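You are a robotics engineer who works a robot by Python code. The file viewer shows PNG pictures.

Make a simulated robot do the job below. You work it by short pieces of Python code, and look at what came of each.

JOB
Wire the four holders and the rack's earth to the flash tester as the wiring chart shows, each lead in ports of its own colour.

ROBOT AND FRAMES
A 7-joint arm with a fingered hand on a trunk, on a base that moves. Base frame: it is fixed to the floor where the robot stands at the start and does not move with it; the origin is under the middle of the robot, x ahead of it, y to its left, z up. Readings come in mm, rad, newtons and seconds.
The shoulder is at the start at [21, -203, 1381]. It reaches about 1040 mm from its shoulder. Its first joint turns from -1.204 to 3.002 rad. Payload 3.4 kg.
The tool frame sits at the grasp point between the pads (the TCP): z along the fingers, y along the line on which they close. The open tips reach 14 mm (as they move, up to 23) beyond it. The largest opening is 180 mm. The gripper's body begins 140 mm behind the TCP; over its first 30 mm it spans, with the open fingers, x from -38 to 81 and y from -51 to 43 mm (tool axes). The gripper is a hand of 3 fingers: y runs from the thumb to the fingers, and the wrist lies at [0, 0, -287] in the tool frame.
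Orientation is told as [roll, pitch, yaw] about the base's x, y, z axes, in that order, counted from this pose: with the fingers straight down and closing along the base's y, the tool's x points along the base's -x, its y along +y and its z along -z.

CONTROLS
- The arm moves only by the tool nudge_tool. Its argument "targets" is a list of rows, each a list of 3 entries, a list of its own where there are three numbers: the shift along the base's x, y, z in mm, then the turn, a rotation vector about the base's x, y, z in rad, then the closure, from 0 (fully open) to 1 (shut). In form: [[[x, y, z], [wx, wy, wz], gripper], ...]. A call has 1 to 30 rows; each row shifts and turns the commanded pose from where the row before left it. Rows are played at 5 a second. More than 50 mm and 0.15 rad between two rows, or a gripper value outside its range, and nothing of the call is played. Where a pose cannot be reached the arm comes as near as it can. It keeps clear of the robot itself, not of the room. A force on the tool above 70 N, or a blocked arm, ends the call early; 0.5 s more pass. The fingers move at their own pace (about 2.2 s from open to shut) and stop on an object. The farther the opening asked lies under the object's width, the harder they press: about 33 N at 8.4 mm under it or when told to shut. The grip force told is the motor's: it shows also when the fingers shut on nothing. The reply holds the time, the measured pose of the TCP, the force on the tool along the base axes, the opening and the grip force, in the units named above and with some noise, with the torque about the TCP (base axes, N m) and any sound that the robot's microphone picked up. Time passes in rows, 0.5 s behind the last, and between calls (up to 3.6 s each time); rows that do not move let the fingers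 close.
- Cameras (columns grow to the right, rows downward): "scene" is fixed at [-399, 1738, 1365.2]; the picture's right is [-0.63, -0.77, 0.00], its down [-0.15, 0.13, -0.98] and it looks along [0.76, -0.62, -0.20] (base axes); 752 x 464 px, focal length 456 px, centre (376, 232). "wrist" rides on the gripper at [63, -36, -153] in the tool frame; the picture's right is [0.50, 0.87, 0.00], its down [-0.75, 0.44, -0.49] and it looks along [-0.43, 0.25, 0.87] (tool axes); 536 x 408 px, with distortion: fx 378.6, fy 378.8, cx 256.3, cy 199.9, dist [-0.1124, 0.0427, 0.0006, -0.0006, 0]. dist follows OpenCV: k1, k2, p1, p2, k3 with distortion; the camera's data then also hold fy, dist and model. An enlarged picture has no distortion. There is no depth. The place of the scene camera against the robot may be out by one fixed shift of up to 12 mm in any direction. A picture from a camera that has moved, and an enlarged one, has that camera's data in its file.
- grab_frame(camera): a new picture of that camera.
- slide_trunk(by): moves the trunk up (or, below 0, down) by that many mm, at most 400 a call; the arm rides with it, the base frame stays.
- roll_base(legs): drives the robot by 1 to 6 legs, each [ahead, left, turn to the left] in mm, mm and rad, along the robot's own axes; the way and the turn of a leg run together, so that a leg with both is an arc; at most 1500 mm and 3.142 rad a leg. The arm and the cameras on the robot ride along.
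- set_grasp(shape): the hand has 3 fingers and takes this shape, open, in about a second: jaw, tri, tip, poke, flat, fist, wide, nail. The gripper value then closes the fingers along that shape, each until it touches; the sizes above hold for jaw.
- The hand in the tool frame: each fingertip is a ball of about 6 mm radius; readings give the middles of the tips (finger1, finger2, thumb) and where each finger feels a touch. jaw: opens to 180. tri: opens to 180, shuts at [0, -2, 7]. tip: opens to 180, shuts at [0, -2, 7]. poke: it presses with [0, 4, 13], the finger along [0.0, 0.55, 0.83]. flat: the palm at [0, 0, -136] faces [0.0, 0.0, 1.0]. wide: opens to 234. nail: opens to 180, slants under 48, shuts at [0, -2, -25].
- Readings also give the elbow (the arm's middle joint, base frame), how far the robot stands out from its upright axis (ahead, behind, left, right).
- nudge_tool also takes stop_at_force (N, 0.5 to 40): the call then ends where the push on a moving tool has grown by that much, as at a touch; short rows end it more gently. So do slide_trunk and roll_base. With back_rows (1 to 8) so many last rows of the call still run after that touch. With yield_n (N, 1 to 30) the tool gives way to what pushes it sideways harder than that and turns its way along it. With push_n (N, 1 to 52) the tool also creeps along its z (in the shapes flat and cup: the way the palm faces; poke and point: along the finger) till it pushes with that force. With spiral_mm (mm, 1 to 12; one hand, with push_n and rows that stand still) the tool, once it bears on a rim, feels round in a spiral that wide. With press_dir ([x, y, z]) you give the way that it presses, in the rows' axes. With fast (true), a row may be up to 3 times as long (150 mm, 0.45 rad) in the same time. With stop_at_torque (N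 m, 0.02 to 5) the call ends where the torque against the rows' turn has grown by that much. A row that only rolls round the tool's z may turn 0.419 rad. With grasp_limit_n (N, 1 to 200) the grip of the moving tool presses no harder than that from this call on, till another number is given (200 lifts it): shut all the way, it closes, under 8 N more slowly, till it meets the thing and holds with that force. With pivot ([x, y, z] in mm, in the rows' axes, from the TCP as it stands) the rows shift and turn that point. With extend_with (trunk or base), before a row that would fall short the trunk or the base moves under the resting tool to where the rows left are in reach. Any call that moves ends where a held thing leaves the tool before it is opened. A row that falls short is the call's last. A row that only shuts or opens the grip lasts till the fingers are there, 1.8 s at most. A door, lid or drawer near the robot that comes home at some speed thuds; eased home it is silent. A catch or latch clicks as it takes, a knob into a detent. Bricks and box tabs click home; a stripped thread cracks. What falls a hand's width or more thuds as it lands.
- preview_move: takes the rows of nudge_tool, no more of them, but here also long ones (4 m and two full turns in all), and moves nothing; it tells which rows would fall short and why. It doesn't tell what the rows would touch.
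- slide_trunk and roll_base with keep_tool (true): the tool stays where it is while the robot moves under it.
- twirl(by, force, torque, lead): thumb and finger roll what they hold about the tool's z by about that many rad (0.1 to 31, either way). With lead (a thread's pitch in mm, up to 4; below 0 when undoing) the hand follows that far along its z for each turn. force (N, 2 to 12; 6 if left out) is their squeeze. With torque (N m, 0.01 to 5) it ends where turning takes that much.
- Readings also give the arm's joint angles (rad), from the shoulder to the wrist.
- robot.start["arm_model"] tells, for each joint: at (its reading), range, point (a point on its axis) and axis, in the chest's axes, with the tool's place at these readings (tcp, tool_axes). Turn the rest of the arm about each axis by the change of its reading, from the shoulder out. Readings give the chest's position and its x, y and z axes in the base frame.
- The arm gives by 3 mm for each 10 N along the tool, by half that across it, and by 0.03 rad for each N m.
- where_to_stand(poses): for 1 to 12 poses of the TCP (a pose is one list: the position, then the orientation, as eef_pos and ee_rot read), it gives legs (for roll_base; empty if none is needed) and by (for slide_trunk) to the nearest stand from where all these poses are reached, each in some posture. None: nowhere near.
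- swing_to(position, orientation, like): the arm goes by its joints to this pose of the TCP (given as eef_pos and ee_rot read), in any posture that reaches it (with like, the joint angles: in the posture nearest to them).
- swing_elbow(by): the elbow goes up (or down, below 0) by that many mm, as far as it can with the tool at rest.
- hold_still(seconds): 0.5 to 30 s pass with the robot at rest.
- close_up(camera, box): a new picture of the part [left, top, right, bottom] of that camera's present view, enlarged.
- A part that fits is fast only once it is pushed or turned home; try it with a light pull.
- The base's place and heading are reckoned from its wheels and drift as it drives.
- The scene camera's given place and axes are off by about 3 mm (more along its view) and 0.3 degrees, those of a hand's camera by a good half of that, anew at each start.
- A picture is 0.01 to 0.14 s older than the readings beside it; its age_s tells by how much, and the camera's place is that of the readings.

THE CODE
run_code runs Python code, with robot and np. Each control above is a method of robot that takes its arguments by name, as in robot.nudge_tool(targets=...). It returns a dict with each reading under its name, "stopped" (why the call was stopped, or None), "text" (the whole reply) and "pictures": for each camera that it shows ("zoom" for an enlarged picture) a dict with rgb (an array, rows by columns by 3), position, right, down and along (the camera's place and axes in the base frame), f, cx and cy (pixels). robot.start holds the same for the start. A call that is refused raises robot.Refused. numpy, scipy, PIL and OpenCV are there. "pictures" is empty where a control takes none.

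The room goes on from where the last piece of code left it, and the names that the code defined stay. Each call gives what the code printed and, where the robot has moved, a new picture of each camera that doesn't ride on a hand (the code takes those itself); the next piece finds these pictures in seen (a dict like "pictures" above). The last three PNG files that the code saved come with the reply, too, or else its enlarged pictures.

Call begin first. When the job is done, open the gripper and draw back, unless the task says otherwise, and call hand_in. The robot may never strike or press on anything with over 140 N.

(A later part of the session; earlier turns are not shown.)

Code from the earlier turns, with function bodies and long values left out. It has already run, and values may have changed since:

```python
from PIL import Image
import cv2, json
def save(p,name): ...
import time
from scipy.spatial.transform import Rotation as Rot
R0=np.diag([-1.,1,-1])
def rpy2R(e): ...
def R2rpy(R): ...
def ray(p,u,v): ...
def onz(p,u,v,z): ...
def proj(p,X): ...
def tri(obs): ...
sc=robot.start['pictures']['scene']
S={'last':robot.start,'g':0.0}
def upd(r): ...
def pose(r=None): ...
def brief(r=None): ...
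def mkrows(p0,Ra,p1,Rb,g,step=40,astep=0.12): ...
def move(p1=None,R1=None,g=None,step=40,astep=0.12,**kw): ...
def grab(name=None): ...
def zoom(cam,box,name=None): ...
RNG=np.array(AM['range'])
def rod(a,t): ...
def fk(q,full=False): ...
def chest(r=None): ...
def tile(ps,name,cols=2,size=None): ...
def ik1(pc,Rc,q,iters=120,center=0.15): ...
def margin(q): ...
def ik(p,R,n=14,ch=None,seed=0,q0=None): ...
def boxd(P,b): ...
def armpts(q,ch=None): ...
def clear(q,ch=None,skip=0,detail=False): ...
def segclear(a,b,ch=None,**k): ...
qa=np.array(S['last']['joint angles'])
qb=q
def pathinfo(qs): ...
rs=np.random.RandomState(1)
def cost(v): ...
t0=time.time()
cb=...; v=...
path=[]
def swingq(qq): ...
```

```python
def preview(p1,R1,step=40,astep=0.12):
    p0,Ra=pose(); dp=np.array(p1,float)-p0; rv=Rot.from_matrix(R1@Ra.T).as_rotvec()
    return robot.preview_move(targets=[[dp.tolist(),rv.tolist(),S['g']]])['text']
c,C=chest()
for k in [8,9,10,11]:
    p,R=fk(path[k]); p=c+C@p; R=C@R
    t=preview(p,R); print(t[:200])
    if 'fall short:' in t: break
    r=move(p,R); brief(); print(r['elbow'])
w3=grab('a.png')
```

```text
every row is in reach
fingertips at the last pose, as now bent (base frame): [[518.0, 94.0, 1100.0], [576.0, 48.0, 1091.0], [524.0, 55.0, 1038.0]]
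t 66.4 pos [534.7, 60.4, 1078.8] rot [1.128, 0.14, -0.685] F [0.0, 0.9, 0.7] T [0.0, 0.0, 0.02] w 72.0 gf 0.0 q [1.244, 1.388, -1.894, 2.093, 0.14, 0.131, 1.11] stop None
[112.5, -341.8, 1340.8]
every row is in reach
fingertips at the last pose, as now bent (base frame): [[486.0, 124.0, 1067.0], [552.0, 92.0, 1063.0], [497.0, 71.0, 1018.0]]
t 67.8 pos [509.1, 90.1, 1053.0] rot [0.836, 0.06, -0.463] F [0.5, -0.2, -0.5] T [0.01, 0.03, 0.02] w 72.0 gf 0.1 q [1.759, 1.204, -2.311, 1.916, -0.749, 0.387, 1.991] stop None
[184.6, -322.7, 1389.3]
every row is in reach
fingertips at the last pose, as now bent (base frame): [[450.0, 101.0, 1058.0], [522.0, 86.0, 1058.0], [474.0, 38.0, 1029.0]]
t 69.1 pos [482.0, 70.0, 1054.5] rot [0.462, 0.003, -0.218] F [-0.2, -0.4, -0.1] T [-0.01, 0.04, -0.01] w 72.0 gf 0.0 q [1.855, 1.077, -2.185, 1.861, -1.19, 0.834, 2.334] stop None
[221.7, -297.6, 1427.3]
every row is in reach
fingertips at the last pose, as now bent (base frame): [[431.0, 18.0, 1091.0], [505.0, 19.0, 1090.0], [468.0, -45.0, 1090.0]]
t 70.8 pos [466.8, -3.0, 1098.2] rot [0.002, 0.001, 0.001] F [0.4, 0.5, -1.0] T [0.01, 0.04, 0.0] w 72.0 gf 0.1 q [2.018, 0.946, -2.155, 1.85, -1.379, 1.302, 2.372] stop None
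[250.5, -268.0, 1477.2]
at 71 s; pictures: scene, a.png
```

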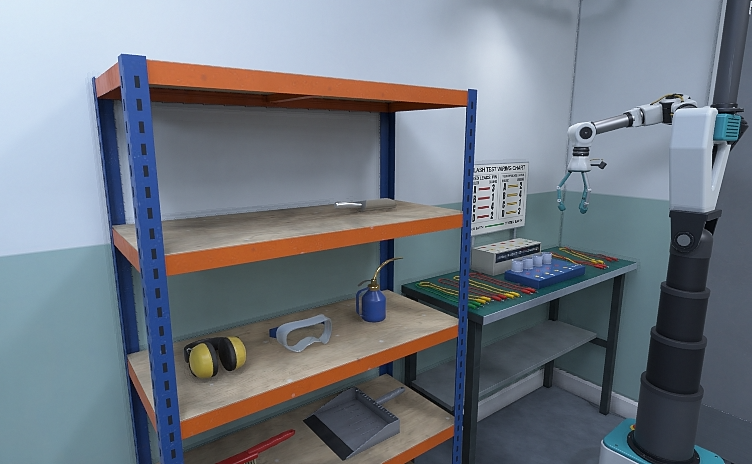

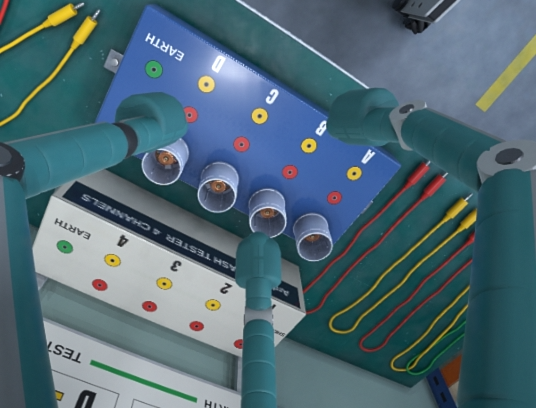

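```python
r=move([400,0,1100],R0,g=0.15); brief()
r=upd(robot.roll_base(legs=[[170,0,0]])); print(r['text'])
def Rz(a): return rod(np.array([0,0,1.]),a)
def Ry(a): return rod(np.array([0,1.,0]),a)
def Rx(a): return rod(np.array([1.,0,0]),a)
def still(t=0.6): return upd(robot.hold_still(seconds=t))
still()
V=[grab('a.png')]
r=move([600,20,1030],Rz(np.radians(-0))@R0); still(); brief(); V.append(grab('b.png'))
r=move([560,20,1030],Rz(np.radians(60))@R0); still(); brief(); V.append(grab('c.png'))
```

```text
t 71.8 pos [398.8, -1.9, 1098.5] rot [0.002, 0.001, 0.001] F [-0.1, 0.3, -0.3] T [0.0, 0.01, -0.01] w 150.3 gf 0.0 q [2.063, 1.049, -2.162, 2.068, -1.436, 1.323, 2.503] stop None
time: 74.1
eef_pos: [575.2, 0.0, 1098.6]
ee_rot: [0.002, 0.002, 0.004]
force: [-0.1, 0.1, -1.2]
torque: [0.0, 0.04, 0.04]
width: 153.9
grip_force: 0.1
shape: jaw
fingertips: [[72.0, 41.8, 8.1], [-70.5, 40.5, 8.4], [-0.2, -83.2, 6.8]]
joint angles: [2.063, 1.051, -2.162, 2.068, -1.435, 1.325, 2.499]
elbow: [396.2, -293.7, 1471.8]
trunk travel left (down, up): [-492.0, 50.0]
robot x, y, heading: [176.2, 230.3, 0.0]
stands out: [507.0, 279.0, 261.0, 611.0]
chest position: [178.5, 222.3, 1386.2]
chest axes: [[1.0, 0.002, -0.0042], [-0.002, 1.0, 0.0049], [0.0042, -0.0049, 1.0]]
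t 76.5 pos [598.6, 19.5, 1029.9] rot [0.002, 0.0, 0.004] F [0.4, -0.4, 0.9] T [0.02, -0.01, 0.03] w 153.9 gf 0.0 q [1.899, 0.941, -2.175, 1.972, -1.52, 1.192, 2.534] stop None
t 79.5 pos [560.7, 19.8, 1030.0] rot [-0.002, -0.003, 1.037] F [-0.2, 0.2, 1.0] T [0.0, 0.06, -0.02] w 153.9 gf 0.0 q [1.876, 1.004, -2.128, 2.098, -1.585, 1.232, 1.587] stop None
at 79 s; pictures: scene, a.png, b.png, c.png
```

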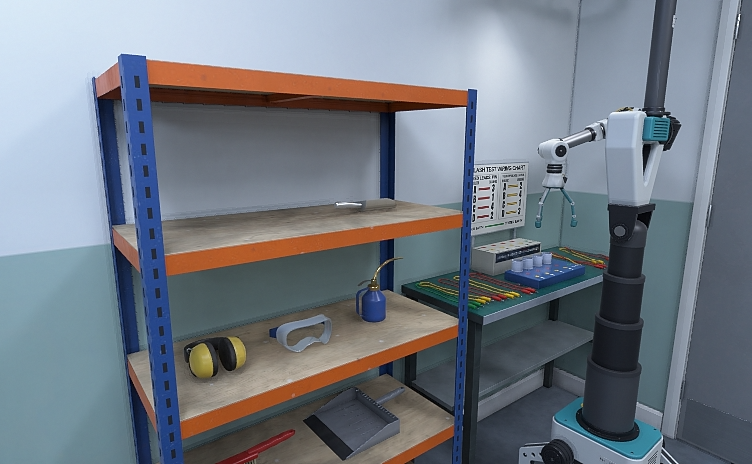

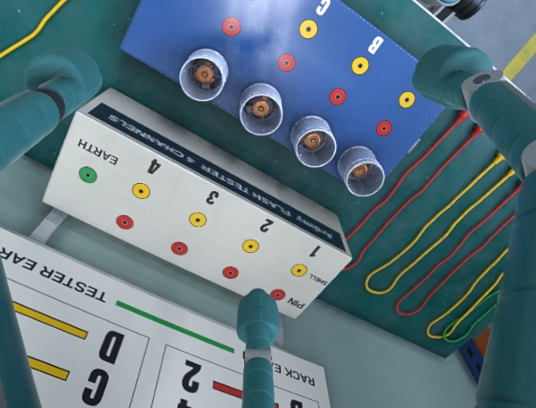

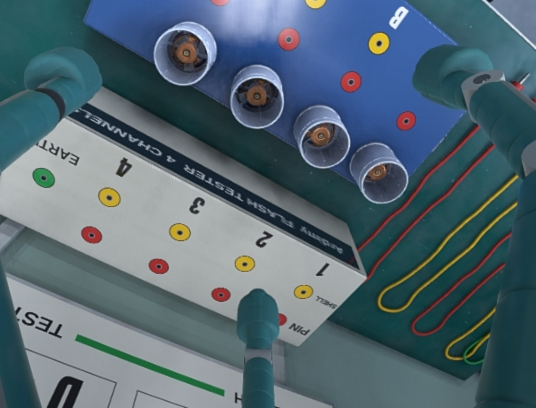

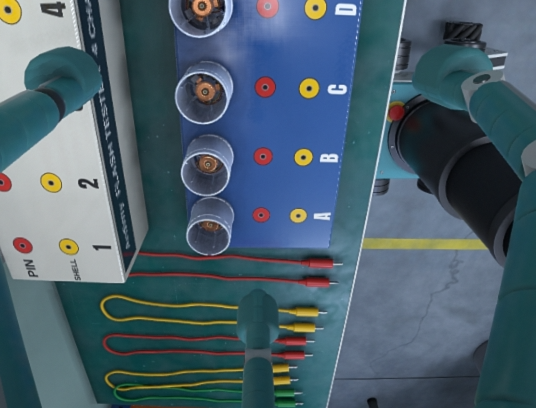

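```python
V=[]
def view():
    r=still(0.5); p=grab(); p['tp'],p['tR']=pose(r); V.append(p); return p
view()
for pos,yaw,tilt in [([560,-90,1030],60,0),([660,-80,1050],60,0),([640,0,1050],105,0),([660,40,1050],150,0),([580,40,1010],150,0),([600,80,1020],200,0),([640,100,1060],240,0),([600,0,1060],240,0),([600,0,1040],150,20),([520,0,1000],60,0),([470,-20,1000],10,0),([580,-30,1020],0,15)]:
    R=Ry(np.radians(tilt))@Rz(np.radians(yaw))@R0
    t=preview(pos,R)
    if 'fall short:' in t: print(pos,t[:200]); continue
    r=move(pos,R); view(); brief()
tile(V[:6],'a.png',3); tile(V[6:],'b.png',3)
```

```text
t 81.7 pos [559.4, -89.1, 1030.1] rot [0.001, 0.003, 1.054] F [0.1, -0.1, 0.4] T [0.0, 0.02, 0.02] w 153.9 gf 0.1 q [1.937, 1.3, -2.159, 2.047, -1.597, 1.325, 1.241] stop None
t 83.6 pos [660.6, -80.6, 1049.2] rot [0.002, -0.003, 1.044] F [0.4, -0.9, 0.4] T [-0.01, -0.01, 0.01] w 153.9 gf 0.0 q [1.925, 1.082, -2.131, 1.747, -1.454, 1.302, 1.131] stop None
t 86.0 pos [640.5, 0.9, 1048.0] rot [-0.006, 0.008, 1.833] F [1.1, -0.9, -0.9] T [0.01, -0.01, 0.0] w 153.9 gf 0.1 q [1.892, 0.958, -2.084, 1.859, -1.477, 1.283, 0.583] stop None
t 88.5 pos [659.7, 40.6, 1052.4] rot [0.002, -0.004, 2.62] F [-0.6, 0.7, -0.3] T [-0.01, 0.01, -0.01] w 153.9 gf 0.0 q [1.845, 0.848, -2.025, 1.787, -1.447, 1.297, -0.166] stop None
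t 90.2 pos [581.8, 38.4, 1009.9] rot [0.002, -0.004, 2.62] F [-0.4, -0.1, 0.5] T [-0.02, -0.01, -0.02] w 153.9 gf 0.0 q [1.815, 0.93, -2.082, 2.021, -1.576, 1.23, 0.009] stop None
t 92.8 pos [598.7, 80.7, 1020.4] rot [-0.004, -0.002, -2.798] F [0.2, 0.0, 0.4] T [0.01, 0.01, -0.01] w 153.9 gf 0.1 q [1.813, 0.812, -2.049, 1.963, -1.531, 1.23, -0.806] stop None
t 95.2 pos [641.3, 99.6, 1059.5] rot [0.002, 0.007, -2.092] F [-0.1, 0.6, 0.8] T [-0.02, 0.03, -0.01] w 153.9 gf 0.1 q [1.817, 0.744, -1.981, 1.84, -1.464, 1.286, -1.573] stop None
t 97.7 pos [597.3, -2.6, 1061.0] rot [0.001, -0.002, -2.092] F [0.0, 0.0, 0.5] T [-0.04, -0.01, 0.01] w 153.9 gf 0.1 q [1.874, 1.042, -2.03, 1.988, -1.517, 1.335, -1.712] stop None
t 102.4 pos [600.7, 2.6, 1041.1] rot [0.18, -0.301, 2.589] F [0.1, 0.7, -0.3] T [0.02, -0.01, 0.02] w 153.9 gf 0.0 q [1.792, 0.848, -2.114, 1.648, -1.216, 1.456, -0.365] stop None
t 106.3 pos [519.3, -0.5, 998.1] rot [0.001, 0.003, 1.05] F [-0.5, 0.0, 0.7] T [-0.01, 0.0, 0.0] w 153.9 gf 0.1 q [1.838, 1.107, -2.143, 2.199, -1.677, 1.239, 1.602] stop None
t 108.9 pos [469.6, -18.8, 1001.7] rot [0.005, 0.0, 0.168] F [0.1, -0.2, -0.2] T [0.0, -0.01, 0.01] w 153.9 gf 0.0 q [1.813, 1.264, -2.122, 2.337, -1.745, 1.29, 2.482] stop None
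t 110.8 pos [579.5, -30.7, 1019.1] rot [-0.004, 0.261, 0.006] F [-0.4, -0.3, -0.5] T [0.01, 0.01, -0.03] w 153.9 gf 0.1 q [1.792, 0.99, -2.096, 1.782, -1.347, 1.415, 2.276] stop None
at 111 s; pictures: scene, a.png, b.png
```

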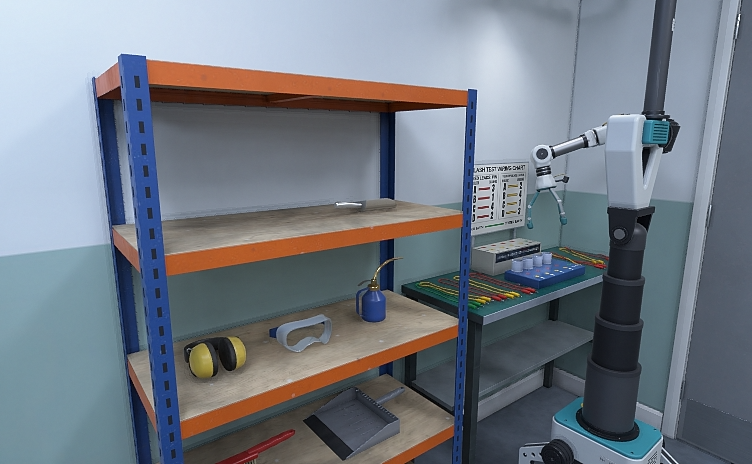

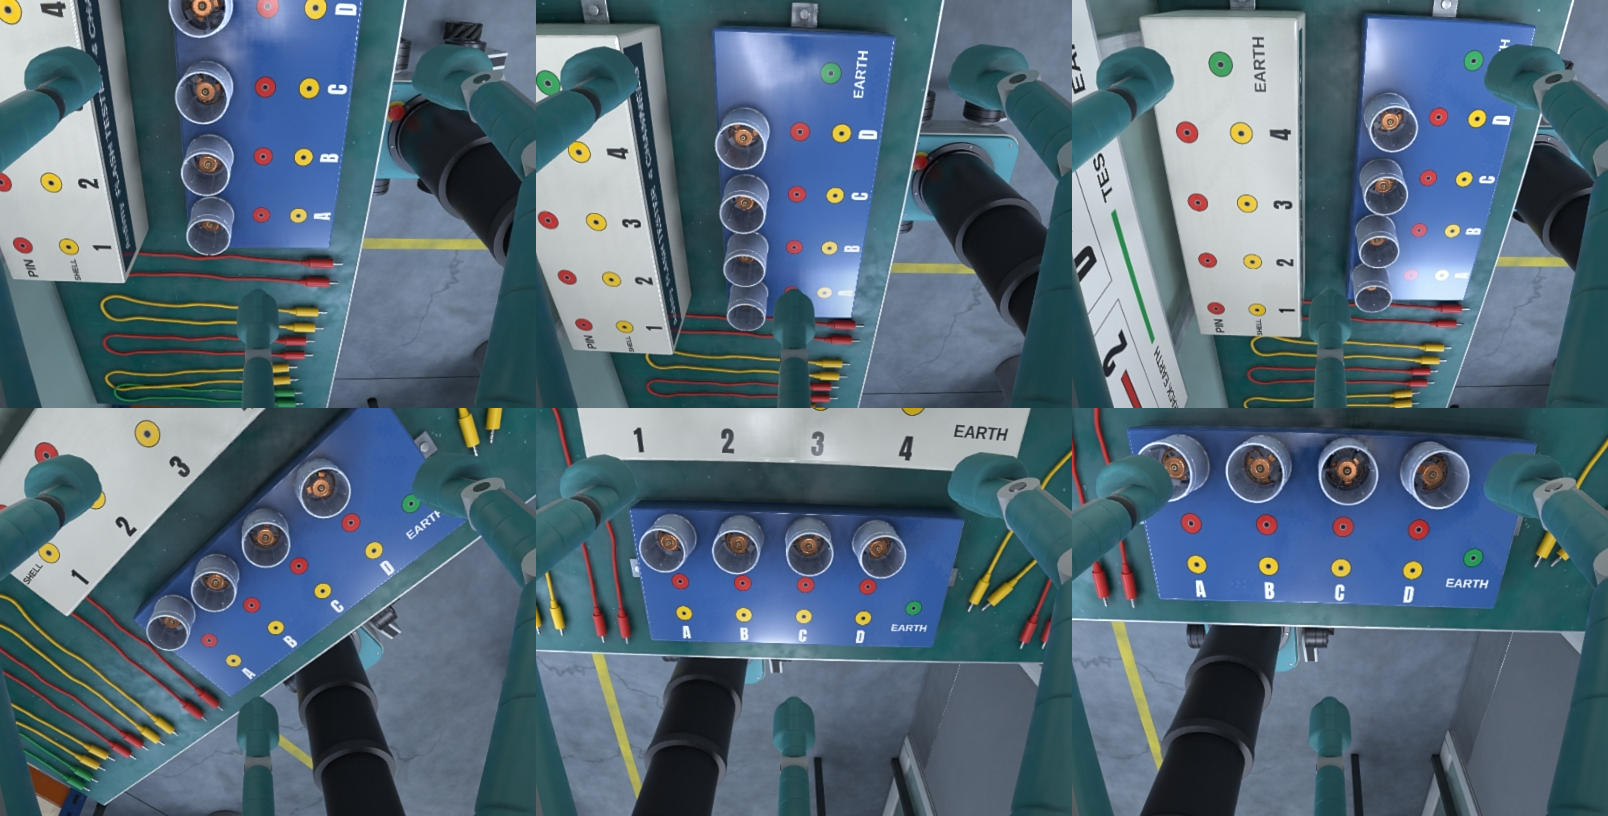

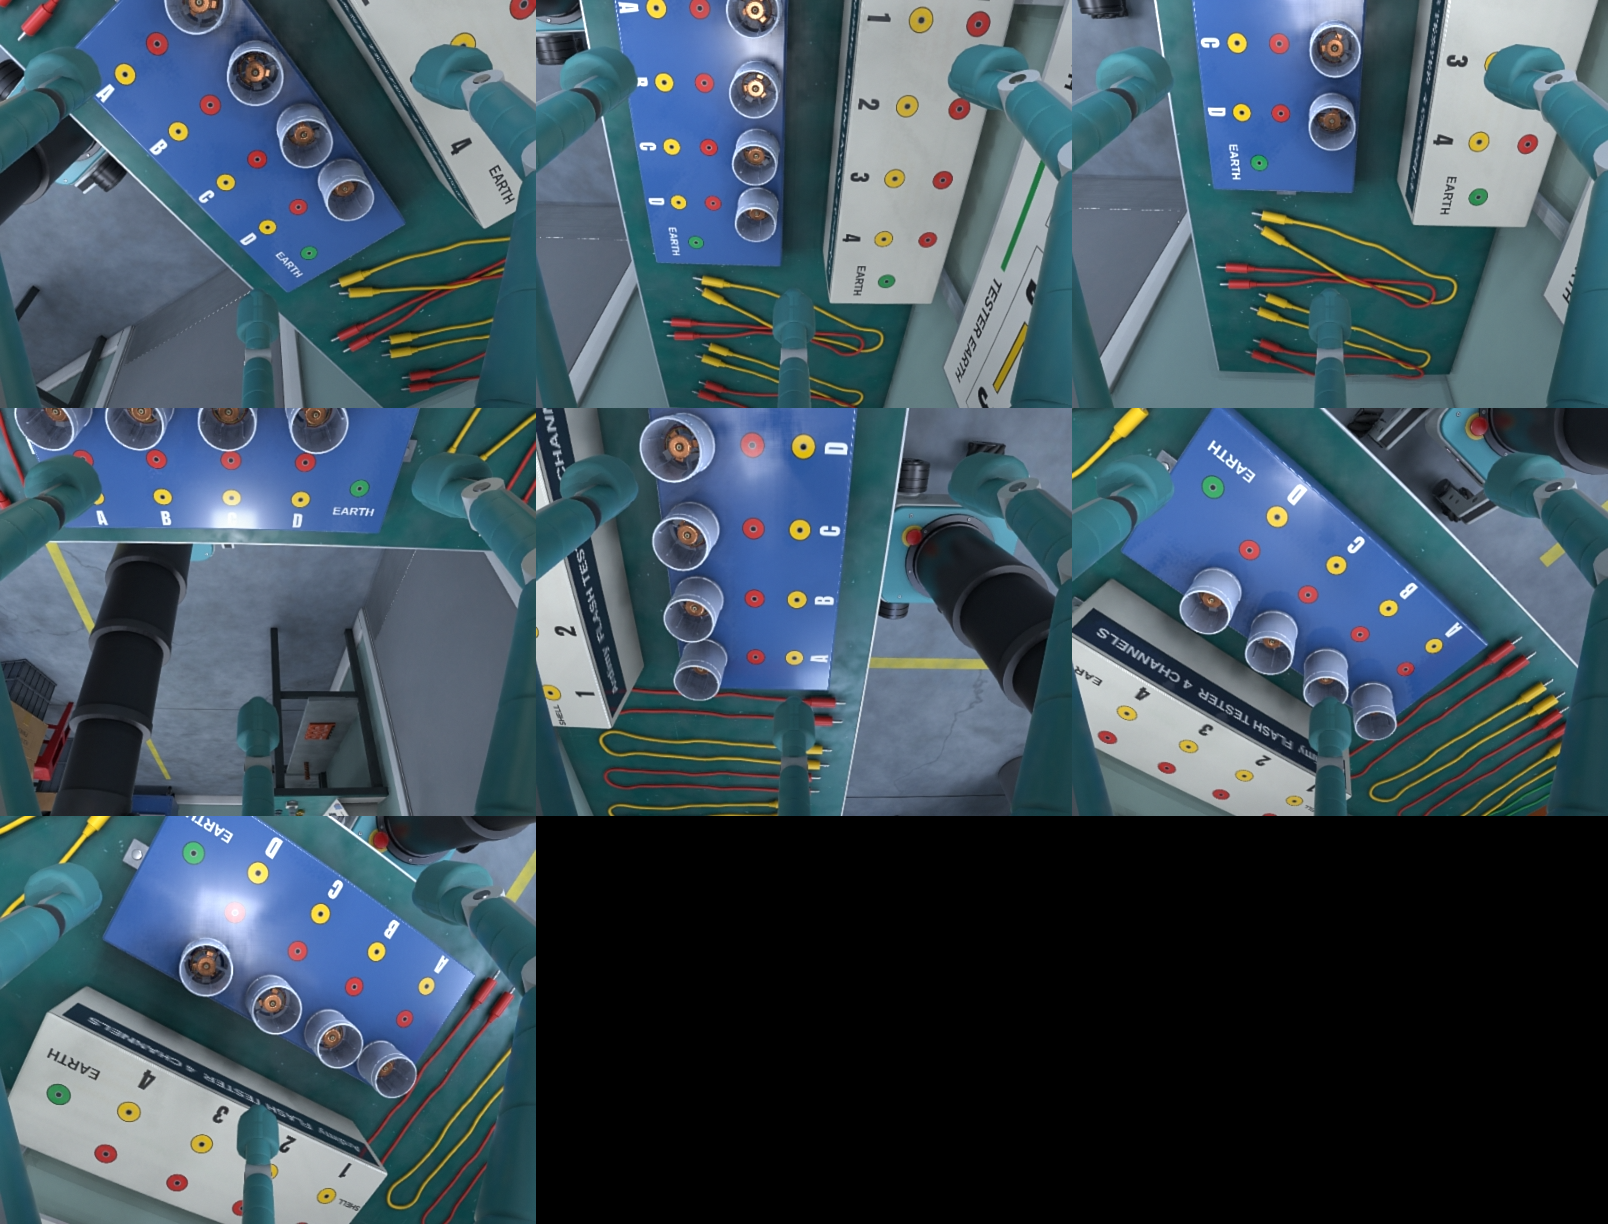

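```python
from scipy.optimize import least_squares
from scipy import ndimage as ndi
def cmask(rgb,col):
    hsv=cv2.cvtColor(np.asarray(rgb).astype('uint8'),cv2.COLOR_RGB2HSV).astype(int); h,s,v=hsv[...,0],hsv[...,1],hsv[...,2]
    if col=='r': return ((h<7)|(h>168))&(s>95)&(v>50)
    if col=='y': return (h>18)&(h<36)&(s>95)&(v>70)
    if col=='g': return (h>52)&(h<79)&(s>95)&(v>50)
def blobs(p):
    out=[]
    for col in 'ryg':
        m0=cmask(p['rgb'],col); m=ndi.binary_fill_holes(m0); lab,n=ndi.label(m)
        for i,sl in enumerate(ndi.find_objects(lab)):
            mm=lab[sl]==i+1; A=mm.sum()
            if A<60 or A>6000: continue
            if sl[0].start==0 or sl[1].start==0 or sl[0].stop==m.shape[0] or sl[1].stop==m.shape[1]: continue
            if (mm&~m0[sl]).sum()<3: continue
            ys,xs=np.nonzero(mm); cov=np.cov(xs,ys); ev=np.linalg.eigvalsh(cov)
            fill=A/(4*np.pi*np.sqrt(ev[0]*ev[1]))
            if fill<0.985 or ev[0]/ev[1]<0.3: continue
            out.append((col,xs.mean()+sl[1].start,ys.mean()+sl[0].start,A))
    return out
g={}
g['Ar']=tri([(V[0],261,215),(V[5],119,116)])[0]; g['Dr']=tri([(V[1],264,131),(V[5],346,121)])[0]
g['Ay']=tri([(V[0],298,215),(V[5],125,156)])[0]; g['Dy']=tri([(V[1],305,133),(V[5],341,162)])[0]
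g['Eg']=tri([(V[1],294,73),(V[5],401,149)])[0]
g['1r']=tri([(V[2],144,308),(V[7],441,24)])[0]; g['4r']=tri([(V[2],115,132),(V[7],391,240)])[0]
g['1y']=tri([(V[2],185,309),(V[7],384,20)])[0]; g['4y']=tri([(V[2],169,132),(V[7],347,239)])[0]
g['Tg']=tri([(V[2],148,64),(V[7],350,281)])[0]
for c in 'ry':
    for k,n in enumerate('BC'): g[n+c]=g['A'+c]+(g['D'+c]-g['A'+c])*(k+1)/3
    for k,n in enumerate('23'): g[n+c]=g['1'+c]+(g['4'+c]-g['1'+c])*(k+1)/3
names=sorted(g)
def match(p,g,tol=10):
    o=[]
    for col,u,v,A in blobs(p):
        best=min((np.linalg.norm(proj(p,g[n])[0]-[u,v]),n) for n in g if n[1]==col)
        if best[0]<tol: o.append((best[1],u,v))
    return o
OB=[(i,)+o for i,p in enumerate(V) for o in match(p,g)]
print(len(OB))
def camR(p): return np.array([p['right'],p['down'],p['along']],float).T
def corr(p,he,d=None):
    q=dict(p); Rc=camR(p); u_,_,v_=np.linalg.svd(Rc); Rc=u_@v_
    pos=np.array(p['position'])+Rc@he[:3]; Rc=Rc@Rot.from_rotvec(he[3:6]).as_matrix()
    if d is not None: pos=pos+d[:3]; Rc=Rot.from_rotvec(d[3:]).as_matrix()@Rc
    q['position']=pos; q['right'],q['down'],q['along']=Rc.T; return q
def res(x):
    he=x[:6]; P=x[6:6+54].reshape(18,3); D=x[60:].reshape(-1,6)
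    cs=[corr(p,he,D[i]) for i,p in enumerate(V)]
    e=[(proj(cs[i],P[names.index(n)])[0]-[u,v])/0.3 for i,n,u,v in OB]
    return np.r_[np.ravel(e),he[:3]/2,he[3:]/0.004,(D[:,:3]/0.5).ravel(),(D[:,3:]/0.002).ravel()]
x0=np.r_[np.zeros(6),np.ravel([g[n] for n in names]),np.zeros(6*len(V))]
f=least_squares(res,x0,loss='soft_l1',x_scale='jac')
HE=f.x[:6]; print('he',HE,'rms px',np.sqrt(np.mean((f.fun[:2*len(OB)]*0.3)**2)))
PORT={n:f.x[6+3*i:9+3*i] for i,n in enumerate(names)}
for n in names: print(n,PORT[n],sum(o[1]==n for o in OB))
print(f.x[60:].reshape(-1,6)*[1,1,1,1000,1000,1000])
```

```text
136
he [-0.527 -1.16  -0.441 -0.     0.001  0.004] rms px 0.1074548757975104
1r [786.233 155.355 901.395] 2
1y [740.013 156.859 901.248] 7
2r [783.983  87.157 901.076] 3
2y [737.857  88.817 901.089] 4
3r [781.652  19.234 901.063] 4
3y [735.569  20.832 900.953] 6
4r [779.31  -48.707 901.069] 4
4y [733.286 -47.103 900.937] 6
Ar [557.325 163.075 837.027] 8
Ay [517.351 164.399 837.109] 7
Br [554.948  95.029 836.876] 12
By [515.007  96.435 836.928] 12
Cr [552.616  27.081 836.933] 13
Cy [512.643  28.483 836.74 ] 12
Dr [550.286 -40.954 836.841] 11
Dy [510.326 -39.481 836.85 ] 11
Eg [523.344 -96.001 836.78 ] 10
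Tg [ 743.373 -103.547  901.027] 4
[[ 0.321  0.362 -0.574  0.084 -1.266 -0.291]
 [-0.175 -0.017  0.317  0.665  0.659  1.205]
 [ 0.094  0.887 -0.215  0.756 -0.738 -0.164]
 [ 0.484 -0.353  0.703 -0.725 -0.07  -1.929]
 [-0.103 -0.109  0.167 -0.473  1.426  0.547]
 [ 0.181  0.03   0.198  0.296 -0.678 -0.131]
 [-0.005 -0.225 -0.001 -1.127  0.081  0.136]
 [-0.264  0.01  -0.14   0.003  0.234 -0.858]
 [ 0.071  0.125 -0.179  1.089 -0.164  1.082]
 [ 0.063  0.095  0.382  0.693  0.725  0.16 ]
 [-0.587 -0.156  0.213 -0.01   0.44   1.559]
 [-0.061 -0.428 -0.416 -3.037  1.149 -1.297]
 [-0.069  0.111 -0.412  0.942  0.719 -1.477]]
at 111 s; pictures: none, as the robot has not moved
```

```python
def cg(name=None):
    p=corr(grab(name),HE); p['tp'],p['tR']=pose(); return p
def cz(box,name=None):
    p=corr(zoom('wrist',box,name),HE); p['tp'],p['tR']=pose(); return p
def zat(p,X,half=45,name=None):
    u,v=proj(p,X)[0]; hh=half*408/536
    u=np.clip(u,half,536-half); v=np.clip(v,hh,408-hh)
    return cz([u-half,v-hh,u+half,v+hh],name)
move([520,100,1000],Rz(np.radians(60))@R0)
move([500,300,930],Rz(np.radians(60))@R0); still(); brief()
a0=cg(); a1=zat(a0,[490,255,810],70)
move([490,240,930],Rz(np.radians(150))@R0); still(); brief()
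b0=cg(); b1=zat(b0,[490,255,810],70)
tile([a0,b0],'a.png'); tile([a1,b1],'b.png')
```

```text
t 116.1 pos [501.7, 302.1, 929.7] rot [0.004, -0.003, 1.045] F [-0.5, 0.4, 0.5] T [0.03, 0.02, -0.01] w 153.9 gf 0.1 q [1.58, 0.195, -1.977, 1.885, -1.7, 1.183, 2.243] stop None
t 120.1 pos [490.2, 238.5, 930.8] rot [-0.007, -0.002, 2.622] F [0.1, -0.5, -1.5] T [0.01, 0.0, -0.03] w 153.9 gf 0.0 q [1.662, 0.314, -2.094, 2.026, -1.728, 1.087, 0.682] stop None
at 120 s; pictures: scene, a.png, b.png
```

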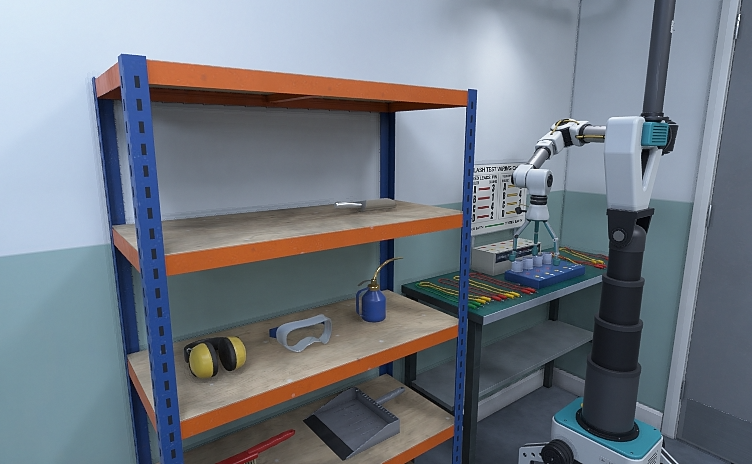

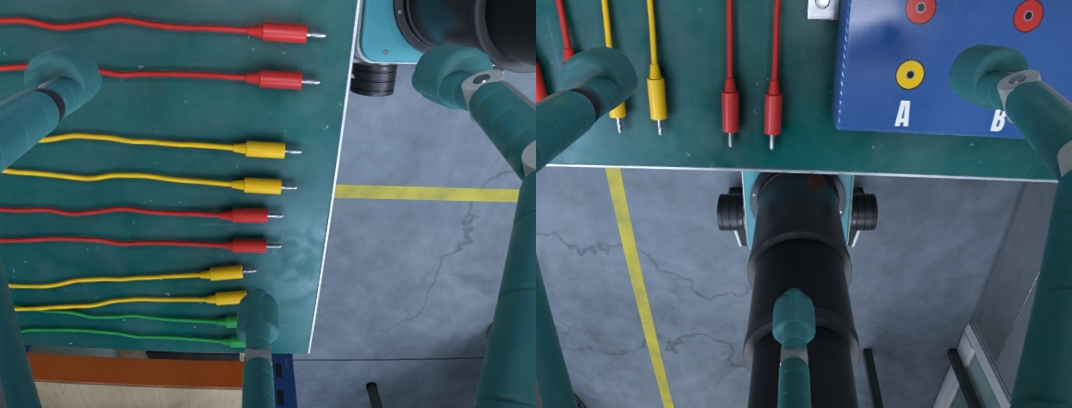

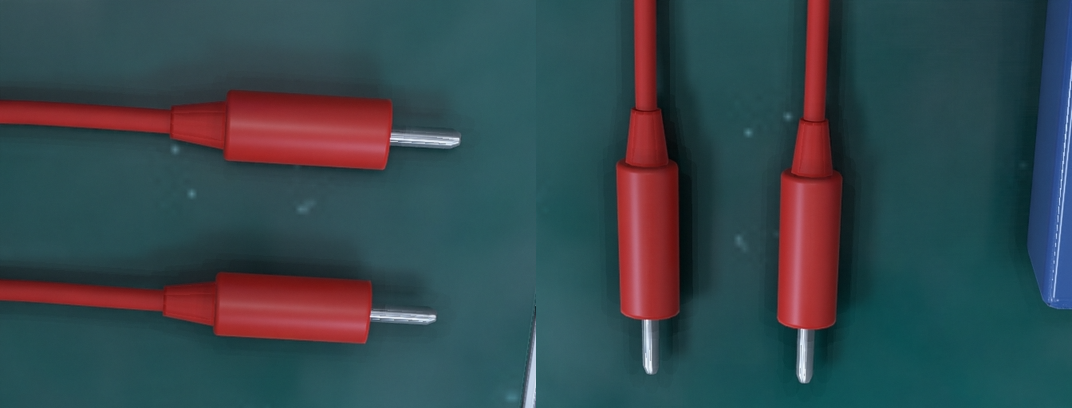

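```python
for nm,(ua,va),(ub,vb) in [('tip1',(460,141),(804-536,381)),('relief end1',(172,123),(815-536,122)),('tip2',(436,319),(650-536,373)),('relief2',(165,301),(646-536,111))]:
    print(nm,tri([(a1,ua,va),(b1,ub,vb)]))
z=807.5
for uv in [(460,141),(389,135),(226,126),(172,123),(0,112)]: print(onz(a1,*uv,z))
o,d=ray(a1,310,130); X=onz(a1,310,130,z); D=np.linalg.norm(X-o)
ang=np.arccos(ray(a1,312,94)[1]@ray(a1,308,165)[1]); print('dia',2*D*np.sin(ang/2))
X=onz(b1,274,250,z); D=np.linalg.norm(X-b1['position']); print('dia',2*D*np.sin(np.arccos(ray(b1,244,250)[1]@ray(b1,303,250)[1])/2))
print('pin dia',D*np.arccos(ray(b1,260,350)[1]@ray(b1,277,350)[1]),'cable',D*np.arccos(ray(b1,269,60)[1]@ray(b1,292,60)[1]))
print('speck',tri([(a1,175,150),(b1,788-536,117)]),tri([(a1,192,194),(b1,748-536,133)]))
print('edge',onz(a0,358,5,801),onz(a0,311,352,801),onz(b0,500,180,801))
print('rack corner',onz(b0,300,128,837))
```

```text
tip1 (array([454.621, 255.557, 811.597]), [0.6383601239119994, 0.6383601239119786])
relief end1 (array([507.127, 252.04 , 812.897]), [0.5277331762842566, 0.5277331762843177])
tip2 (array([456.499, 287.288, 811.755]), [0.6895125964545572, 0.6895125964543803])
relief2 (array([508.98 , 283.663, 811.706]), [0.7591076017856437, 0.7591076017855445])
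[454.022 255.34  807.5  ]
[467.244 254.247 807.5  ]
[497.375 252.56  807.5  ]
[507.311 252.    807.5  ]
[538.787 249.986 807.5  ]
dia 11.9345686088504
dia 11.827256502025591
pin dia 3.452307902668756 cable 4.448236078904983
speck (array([506.732, 257.381, 806.321]), [0.6837112570406845, 0.683711257040641]) (array([503.626, 265.213, 805.756]), [0.7507975661811638, 0.7507975661811925])
edge [431.992 235.532 801.   ] [440.804 587.709 801.   ] [423.434  28.245 801.   ]
rack corner [479.999 210.365 837.   ]
at 120 s; pictures: none, as the robot has not moved
```

```python
move([500,330,980],Rz(np.radians(30))@R0,g=0.9); r=still(1.0); brief()
def mark(p,pts,col=(255,255,0),rad=3):
    im=np.ascontiguousarray(np.asarray(p['rgb']).astype('uint8')).copy()
    for u,v in proj(p,pts): cv2.circle(im,(int(round(u)),int(round(v))),rad,col,1)
    return im
tp,tR=pose(); tips=tp+np.array(r['fingertips'])@tR.T
z=cz([160,95,360,247]); im=mark(z,tips,rad=int(6*z['f']/175)); 
Image.fromarray(cv2.resize(im,None,fx=1.8,fy=1.8)).save('a.png')
u,v=proj(sc,tp)[0]; s=zoom('scene',[u-35,v-35,u+35,v+8]); Image.fromarray(mark(s,tips)).save('b.png'); print(s['f'],np.linalg.norm(tp-s['position']))
```

```text
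t 125.3 pos [499.2, 329.8, 979.4] rot [0.006, 0.007, 0.521] F [0.1, 0.0, 0.8] T [0.0, -0.01, -0.03] w 18.2 gf 0.0 q [1.58, 0.15, -1.888, 1.852, -1.648, 1.264, 2.761] stop None
4894.0 1714.2438916326932
at 125 s; pictures: scene, a.png, b.png
```

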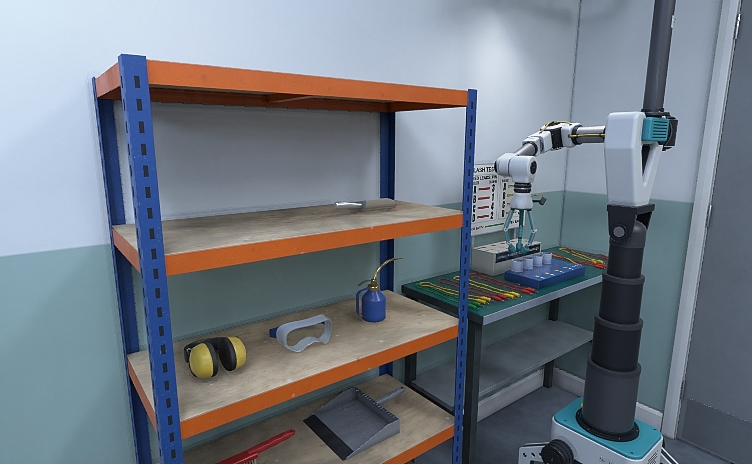

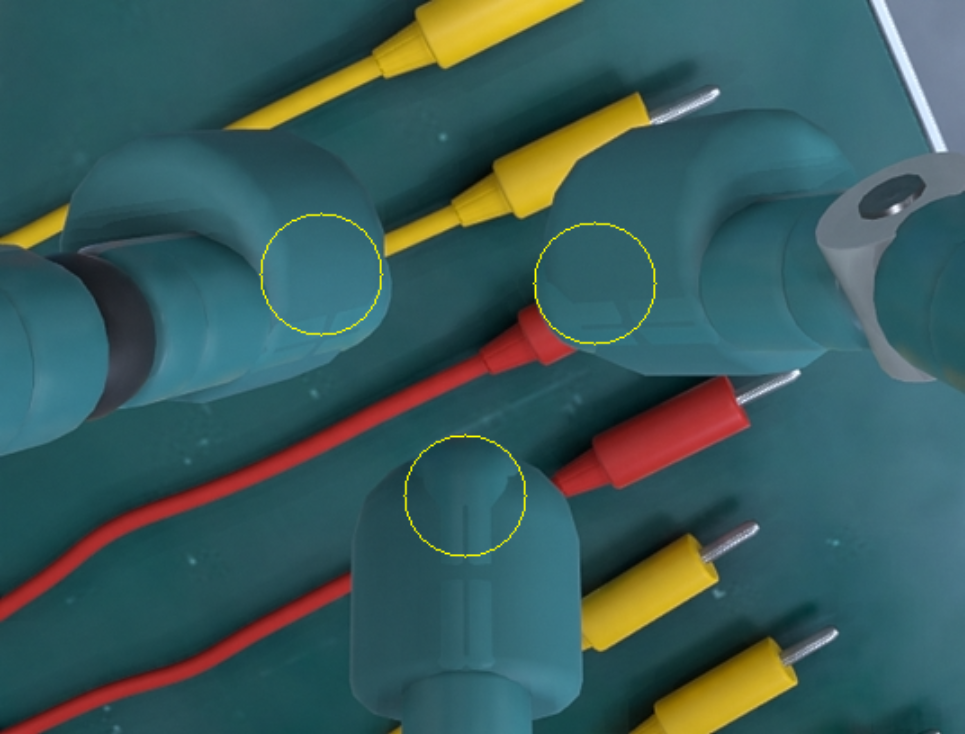

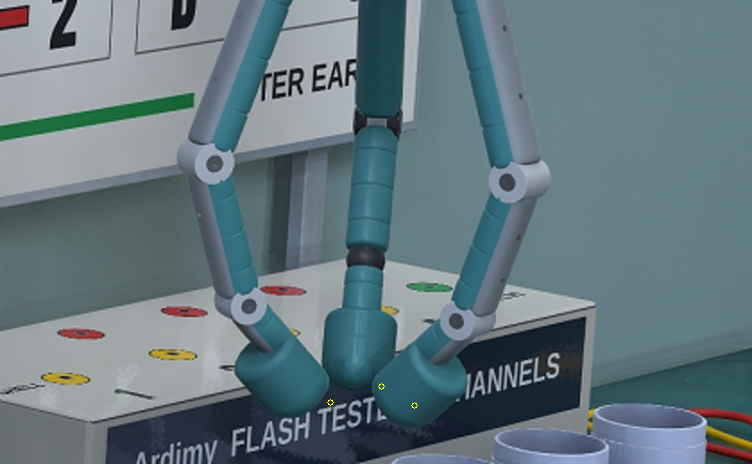

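```python
def Rtilt(hdir,tau,top='thumb'):
    # hdir: azimuth (rad) of the side on which the high finger lies; tool z leans that way
    a0={'thumb':-np.pi/2,'f1':np.radians(150),'f2':np.radians(30)}[top]
    R=Rz(hdir-a0)@R0
    h=np.array([np.cos(hdir),np.sin(hdir),0]); ax=np.cross([0,0,-1.],h)
    return rod(ax,tau)@R
def tipsw(r=None):
    r=r or S['last']; p,R=pose(r); return p+np.array(r['fingertips'])@R.T
def down(dist,f=2.5,step=1.5,dirn=(0,0,-1),**kw):
    n=int(np.ceil(dist/step)); d=np.array(dirn,float)*dist/n
    return upd(robot.nudge_tool(targets=[[d.tolist(),[0,0,0],S['g']]]*n,stop_at_force=f,**kw))
move([500,330,1000],Rz(np.radians(123))@R0,g=0.85)
move([500,200,1150]); r=still()
u,v=proj(sc,pose()[0])[0]; s1=zoom('scene',[u-22,v-22,u+22,v+5],'a.png'); s1['tp'],s1['tR']=pose(); s1['tips']=tipsw()
move([535,-60,1000],Rz(np.radians(180))@R0)
for tau in [0,30,45,57]:
    R=Rtilt(np.pi/2,np.radians(tau))
    t=preview([535,-60,880],R)
    if 'fall short:' in t: print(t); break
    move([535,-60,890],R); move([535,-60,866],R)
    r=down(24,2.5,1.0); f1=r['force']; r=still(0.8); T=tipsw(r)
    print(tau,f1,r['force'],r['eef_pos'],'tips above top',T[:,2]-836.85,r['joint angles'],[l for l in r['text'].split('\n') if 'touch' in l or 'feel' in l])
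    if tau==45: print(r['text'])
    move([535,-60,890])
```

```text
0 [0.2, -0.1, 1.0] [0.1, -1.3, 1.4] [535.6, -60.7, 850.9] tips above top [6.86  7.82  7.472] [1.365, 1.155, -1.988, 1.937, -1.915, 1.049, -0.675] ['touch: [[19.4, 7.6, 15.3], -, -]']
30 [0.4, 1.0, 0.8] [0.4, 0.1, 1.8] [533.3, -58.8, 854.8] tips above top [ 5.415  7.688 22.048] [1.134, 1.37, -1.927, 1.721, -1.089, 0.707, -1.653] ['touch: [[15.4, 12.8, 15.3], [-14.6, 12.9, 15.0], -]']
45 [0.3, 0.4, 0.6] [0.5, -0.1, 1.7] [534.9, -57.8, 856.2] tips above top [ 8.34   7.777 28.574] [0.942, 1.351, -1.861, 1.576, -0.576, 0.787, -2.169] ['touch: [[15.1, 13.0, 14.8], [-15.3, 13.3, 14.5], -]']
time: 156.1
eef_pos: [534.9, -57.8, 856.2]
ee_rot: [-0.791, 0.002, 3.142]
force: [0.5, -0.1, 1.7]
mean force: [-0.29, -0.11, 2.01]
torque: [-0.01, 0.0, -0.03]
width: 27.3
grip_force: 0.0
shape: jaw
fingertips: [[16.1, 9.3, 6.3], [-16.6, 10.0, 6.3], [-0.1, -19.4, 6.5]]
touch: [[15.1, 13.0, 14.8], [-15.3, 13.3, 14.5], -]
joint angles: [0.942, 1.351, -1.861, 1.576, -0.576, 0.787, -2.169]
elbow: [286.4, -340.9, 1302.6]
trunk travel left (down, up): [-485.0, 58.0]
robot x, y, heading: [176.3, 230.4, 0.0]
stands out: [446.0, 280.0, 261.0, 645.0]
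chest position: [177.8, 221.9, 1379.1]
chest axes: [[1.0, 0.002, -0.0032], [-0.002, 1.0, 0.006], [0.0032, -0.006, 1.0]]
57 [0.1, 1.0, 2.4] [-0.1, 0.5, 2.9] [535.2, -58.7, 855.1] tips above top [ 5.878  5.232 30.999] [0.805, 1.292, -1.806, 1.429, -0.297, 0.962, -2.429] ['touch: [[24.5, 17.7, 7.0], [-23.8, 17.8, 6.8], -]']
at 164 s; pictures: scene, a.png
```

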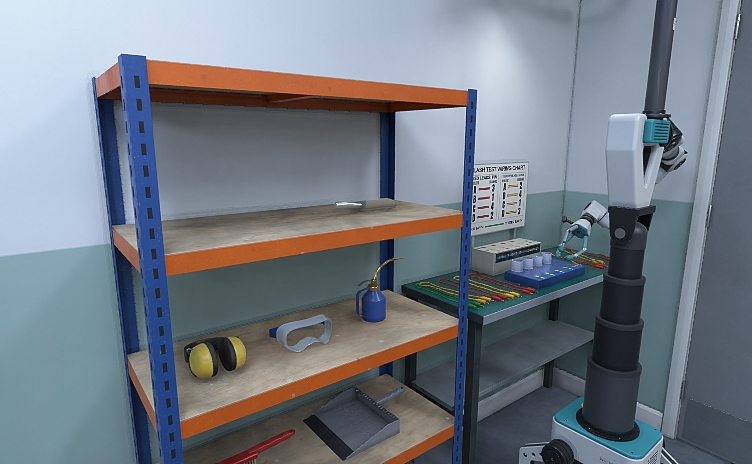

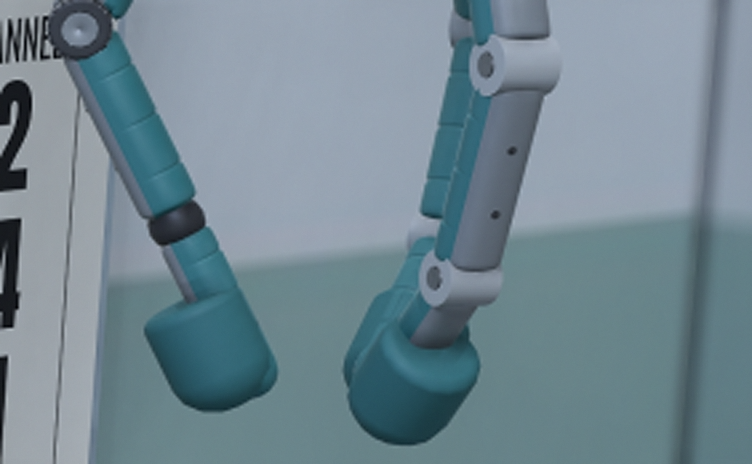

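```python
ZT=805.8; ZA=811.8
def slerp_path(p0,Ra,p1,R1,n):
    rv=Rot.from_matrix(R1@Ra.T).as_rotvec()
    return [(p0+(np.array(p1)-p0)*t,Rot.from_rotvec(rv*t).as_matrix()@Ra) for t in np.linspace(0,1,n+1)[1:]]
def pv(wps):
    p0,Ra=pose(); rows=[]
    for p1,R1 in wps:
        rows.append([(np.array(p1,float)-p0).tolist(),Rot.from_matrix(R1@Ra.T).as_rotvec().tolist(),S['g']]); p0,Ra=np.array(p1,float),R1
    t=robot.preview_move(targets=rows)['text']; return t.split('\n')[0]
def go(wps,**kw):
    t=pv(wps)
    if 'fall short' in t: print(t); return None
    for p1,R1 in wps:
        r=move(p1,R1,**kw)
        if r['stopped'] or 'out of reach' in r['text']: print(r['text']); return None
    return r
B=np.array([497.3,252.6,ZA]); h=np.array([454.3,255.5,ZA])-B; h/=np.linalg.norm(h)
def grasp_pose(B,h,tau=45,s=5,top='thumb',lift=0):
    R=Rtilt(np.arctan2(h[1],h[0]),np.radians(tau),top)
    rt={'thumb':np.array([0,-1.,0]),'f1':np.array([0.866,0.5,0]),'f2':np.array([-0.866,0.5,0])}[top]
    mid=B+h*s; mid[2]=ZT+8.3+lift
    return mid-R@(-7*rt+np.array([0,0,7.])),R
pg,Rg=grasp_pose(B,h)
print(pg,R2rpy(Rg))
for o in ik(pg,Rg): print(o,{k:round(v) for k,v in clear(o[1],skip=3,detail=True).items() if v<100})
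r=go([([535,-60,980],Rz(np.pi)@R0),([490,250,980],Rz(np.radians(266))@R0),(pg+[0,0,110],Rg),(pg+[0,0,40],Rg)])
if r: 
    still(); brief(); print(r['elbow'])
    a0=cg('a.png'); a1=zat(a0,B+h*15,80,'b.png')
```

```text
[492.311 252.936 823.999] [-0.785  0.    -1.638]
(0.413780510226915, array([ 0.993,  0.258, -1.592,  1.417,  1.778, -1.593,  1.219]), array([ 513.278,  -48.61 , 1168.196]), array([ 694.855,  239.317, 1027.151])) {'table': 34, 'rack': 3, 'tester': 42, 'chart': 20, 'backwall': 85}
(0.40214780591171584, array([ 0.987,  0.224, -1.663,  1.006, -1.352,  1.605, -2.306]), array([ 512.493,  -35.759, 1163.486]), array([ 694.848,  239.167, 1027.149])) {'table': 34, 'rack': 3, 'tester': 42, 'chart': 20, 'backwall': 85}
t 173.6 pos [494.7, 253.4, 861.7] rot [-0.785, -0.002, -1.636] F [0.6, 0.3, 0.3] T [0.0, -0.03, -0.01] w 27.9 gf 0.0 q [1.073, 0.279, -1.719, 1.141, -1.267, 1.588, -2.241] stop None
[528.8, -49.4, 1191.8]
at 174 s; pictures: scene, a.png, b.png
```

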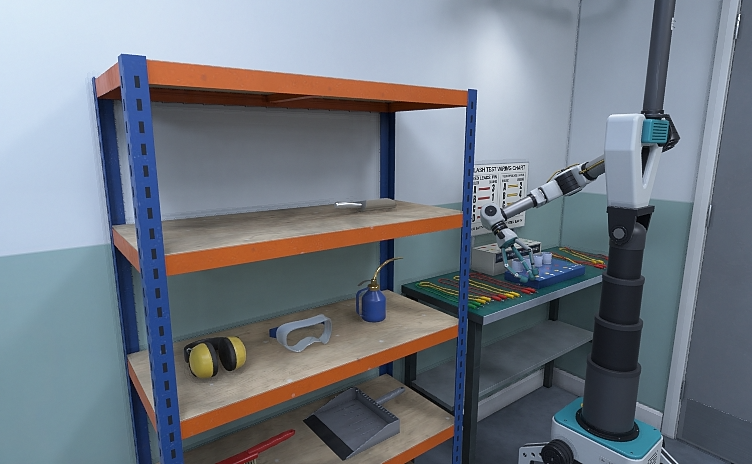

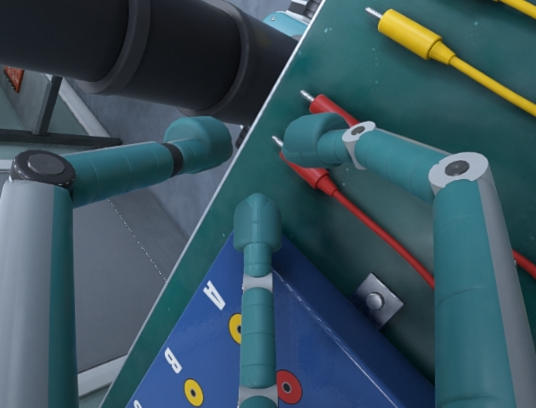

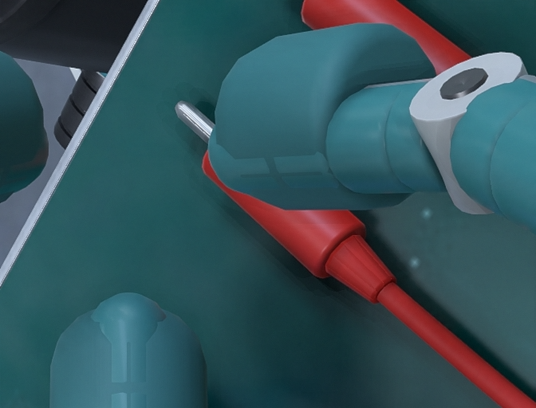

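```python
def toolray(p,u,v):
    o,d=ray(p,u,v); return p['tR'].T@(o-p['tp']),p['tR'].T@d
def onplane(o,d,n,c): return o+d*(c-o@n)/(d@n)
for nm,uv,off in [('thumb DIP',(177,158),0),('thumb PIP disc',(42,163),7),('thumb PIP',(38,178),0)]:
    print(nm,onplane(*toolray(a0,*uv),np.array([1.,0,0]),off))
n1=np.array([0.5,-0.866,0]); r1=np.array([0.866,0.5,0])
for nm,uv,off in [('f1 DIP disc',(360,129),6),('f1 DIP',(360,147),0),('f1 PIP disc',(457,167),7)]:
    X=onplane(*toolray(a0,*uv),n1,off); print(nm,X@r1,X[2])
print('tip',onz(a1,177,103,ZA),'relief end',onz(a1,385,290,ZA))
print('rack corner',onz(a0,283,238,836.9),onz(a0,430,400,836.9))
```

```text
thumb DIP [  0.    -37.01  -17.224]
thumb PIP disc [  7.    -66.925 -68.303]
thumb PIP [  0.    -67.829 -65.224]
f1 DIP disc 47.577898636736414 -14.283756365244898
f1 DIP 44.58805124843151 -15.956071830873668
f1 PIP disc 61.62049659826964 -66.03793300872104
tip [456.247 258.37  811.8  ] relief end [508.826 255.301 811.8  ]
rack corner [508.516 227.049 836.9  ] [605.183 219.621 836.9  ]
at 174 s; pictures: none, as the robot has not moved
```

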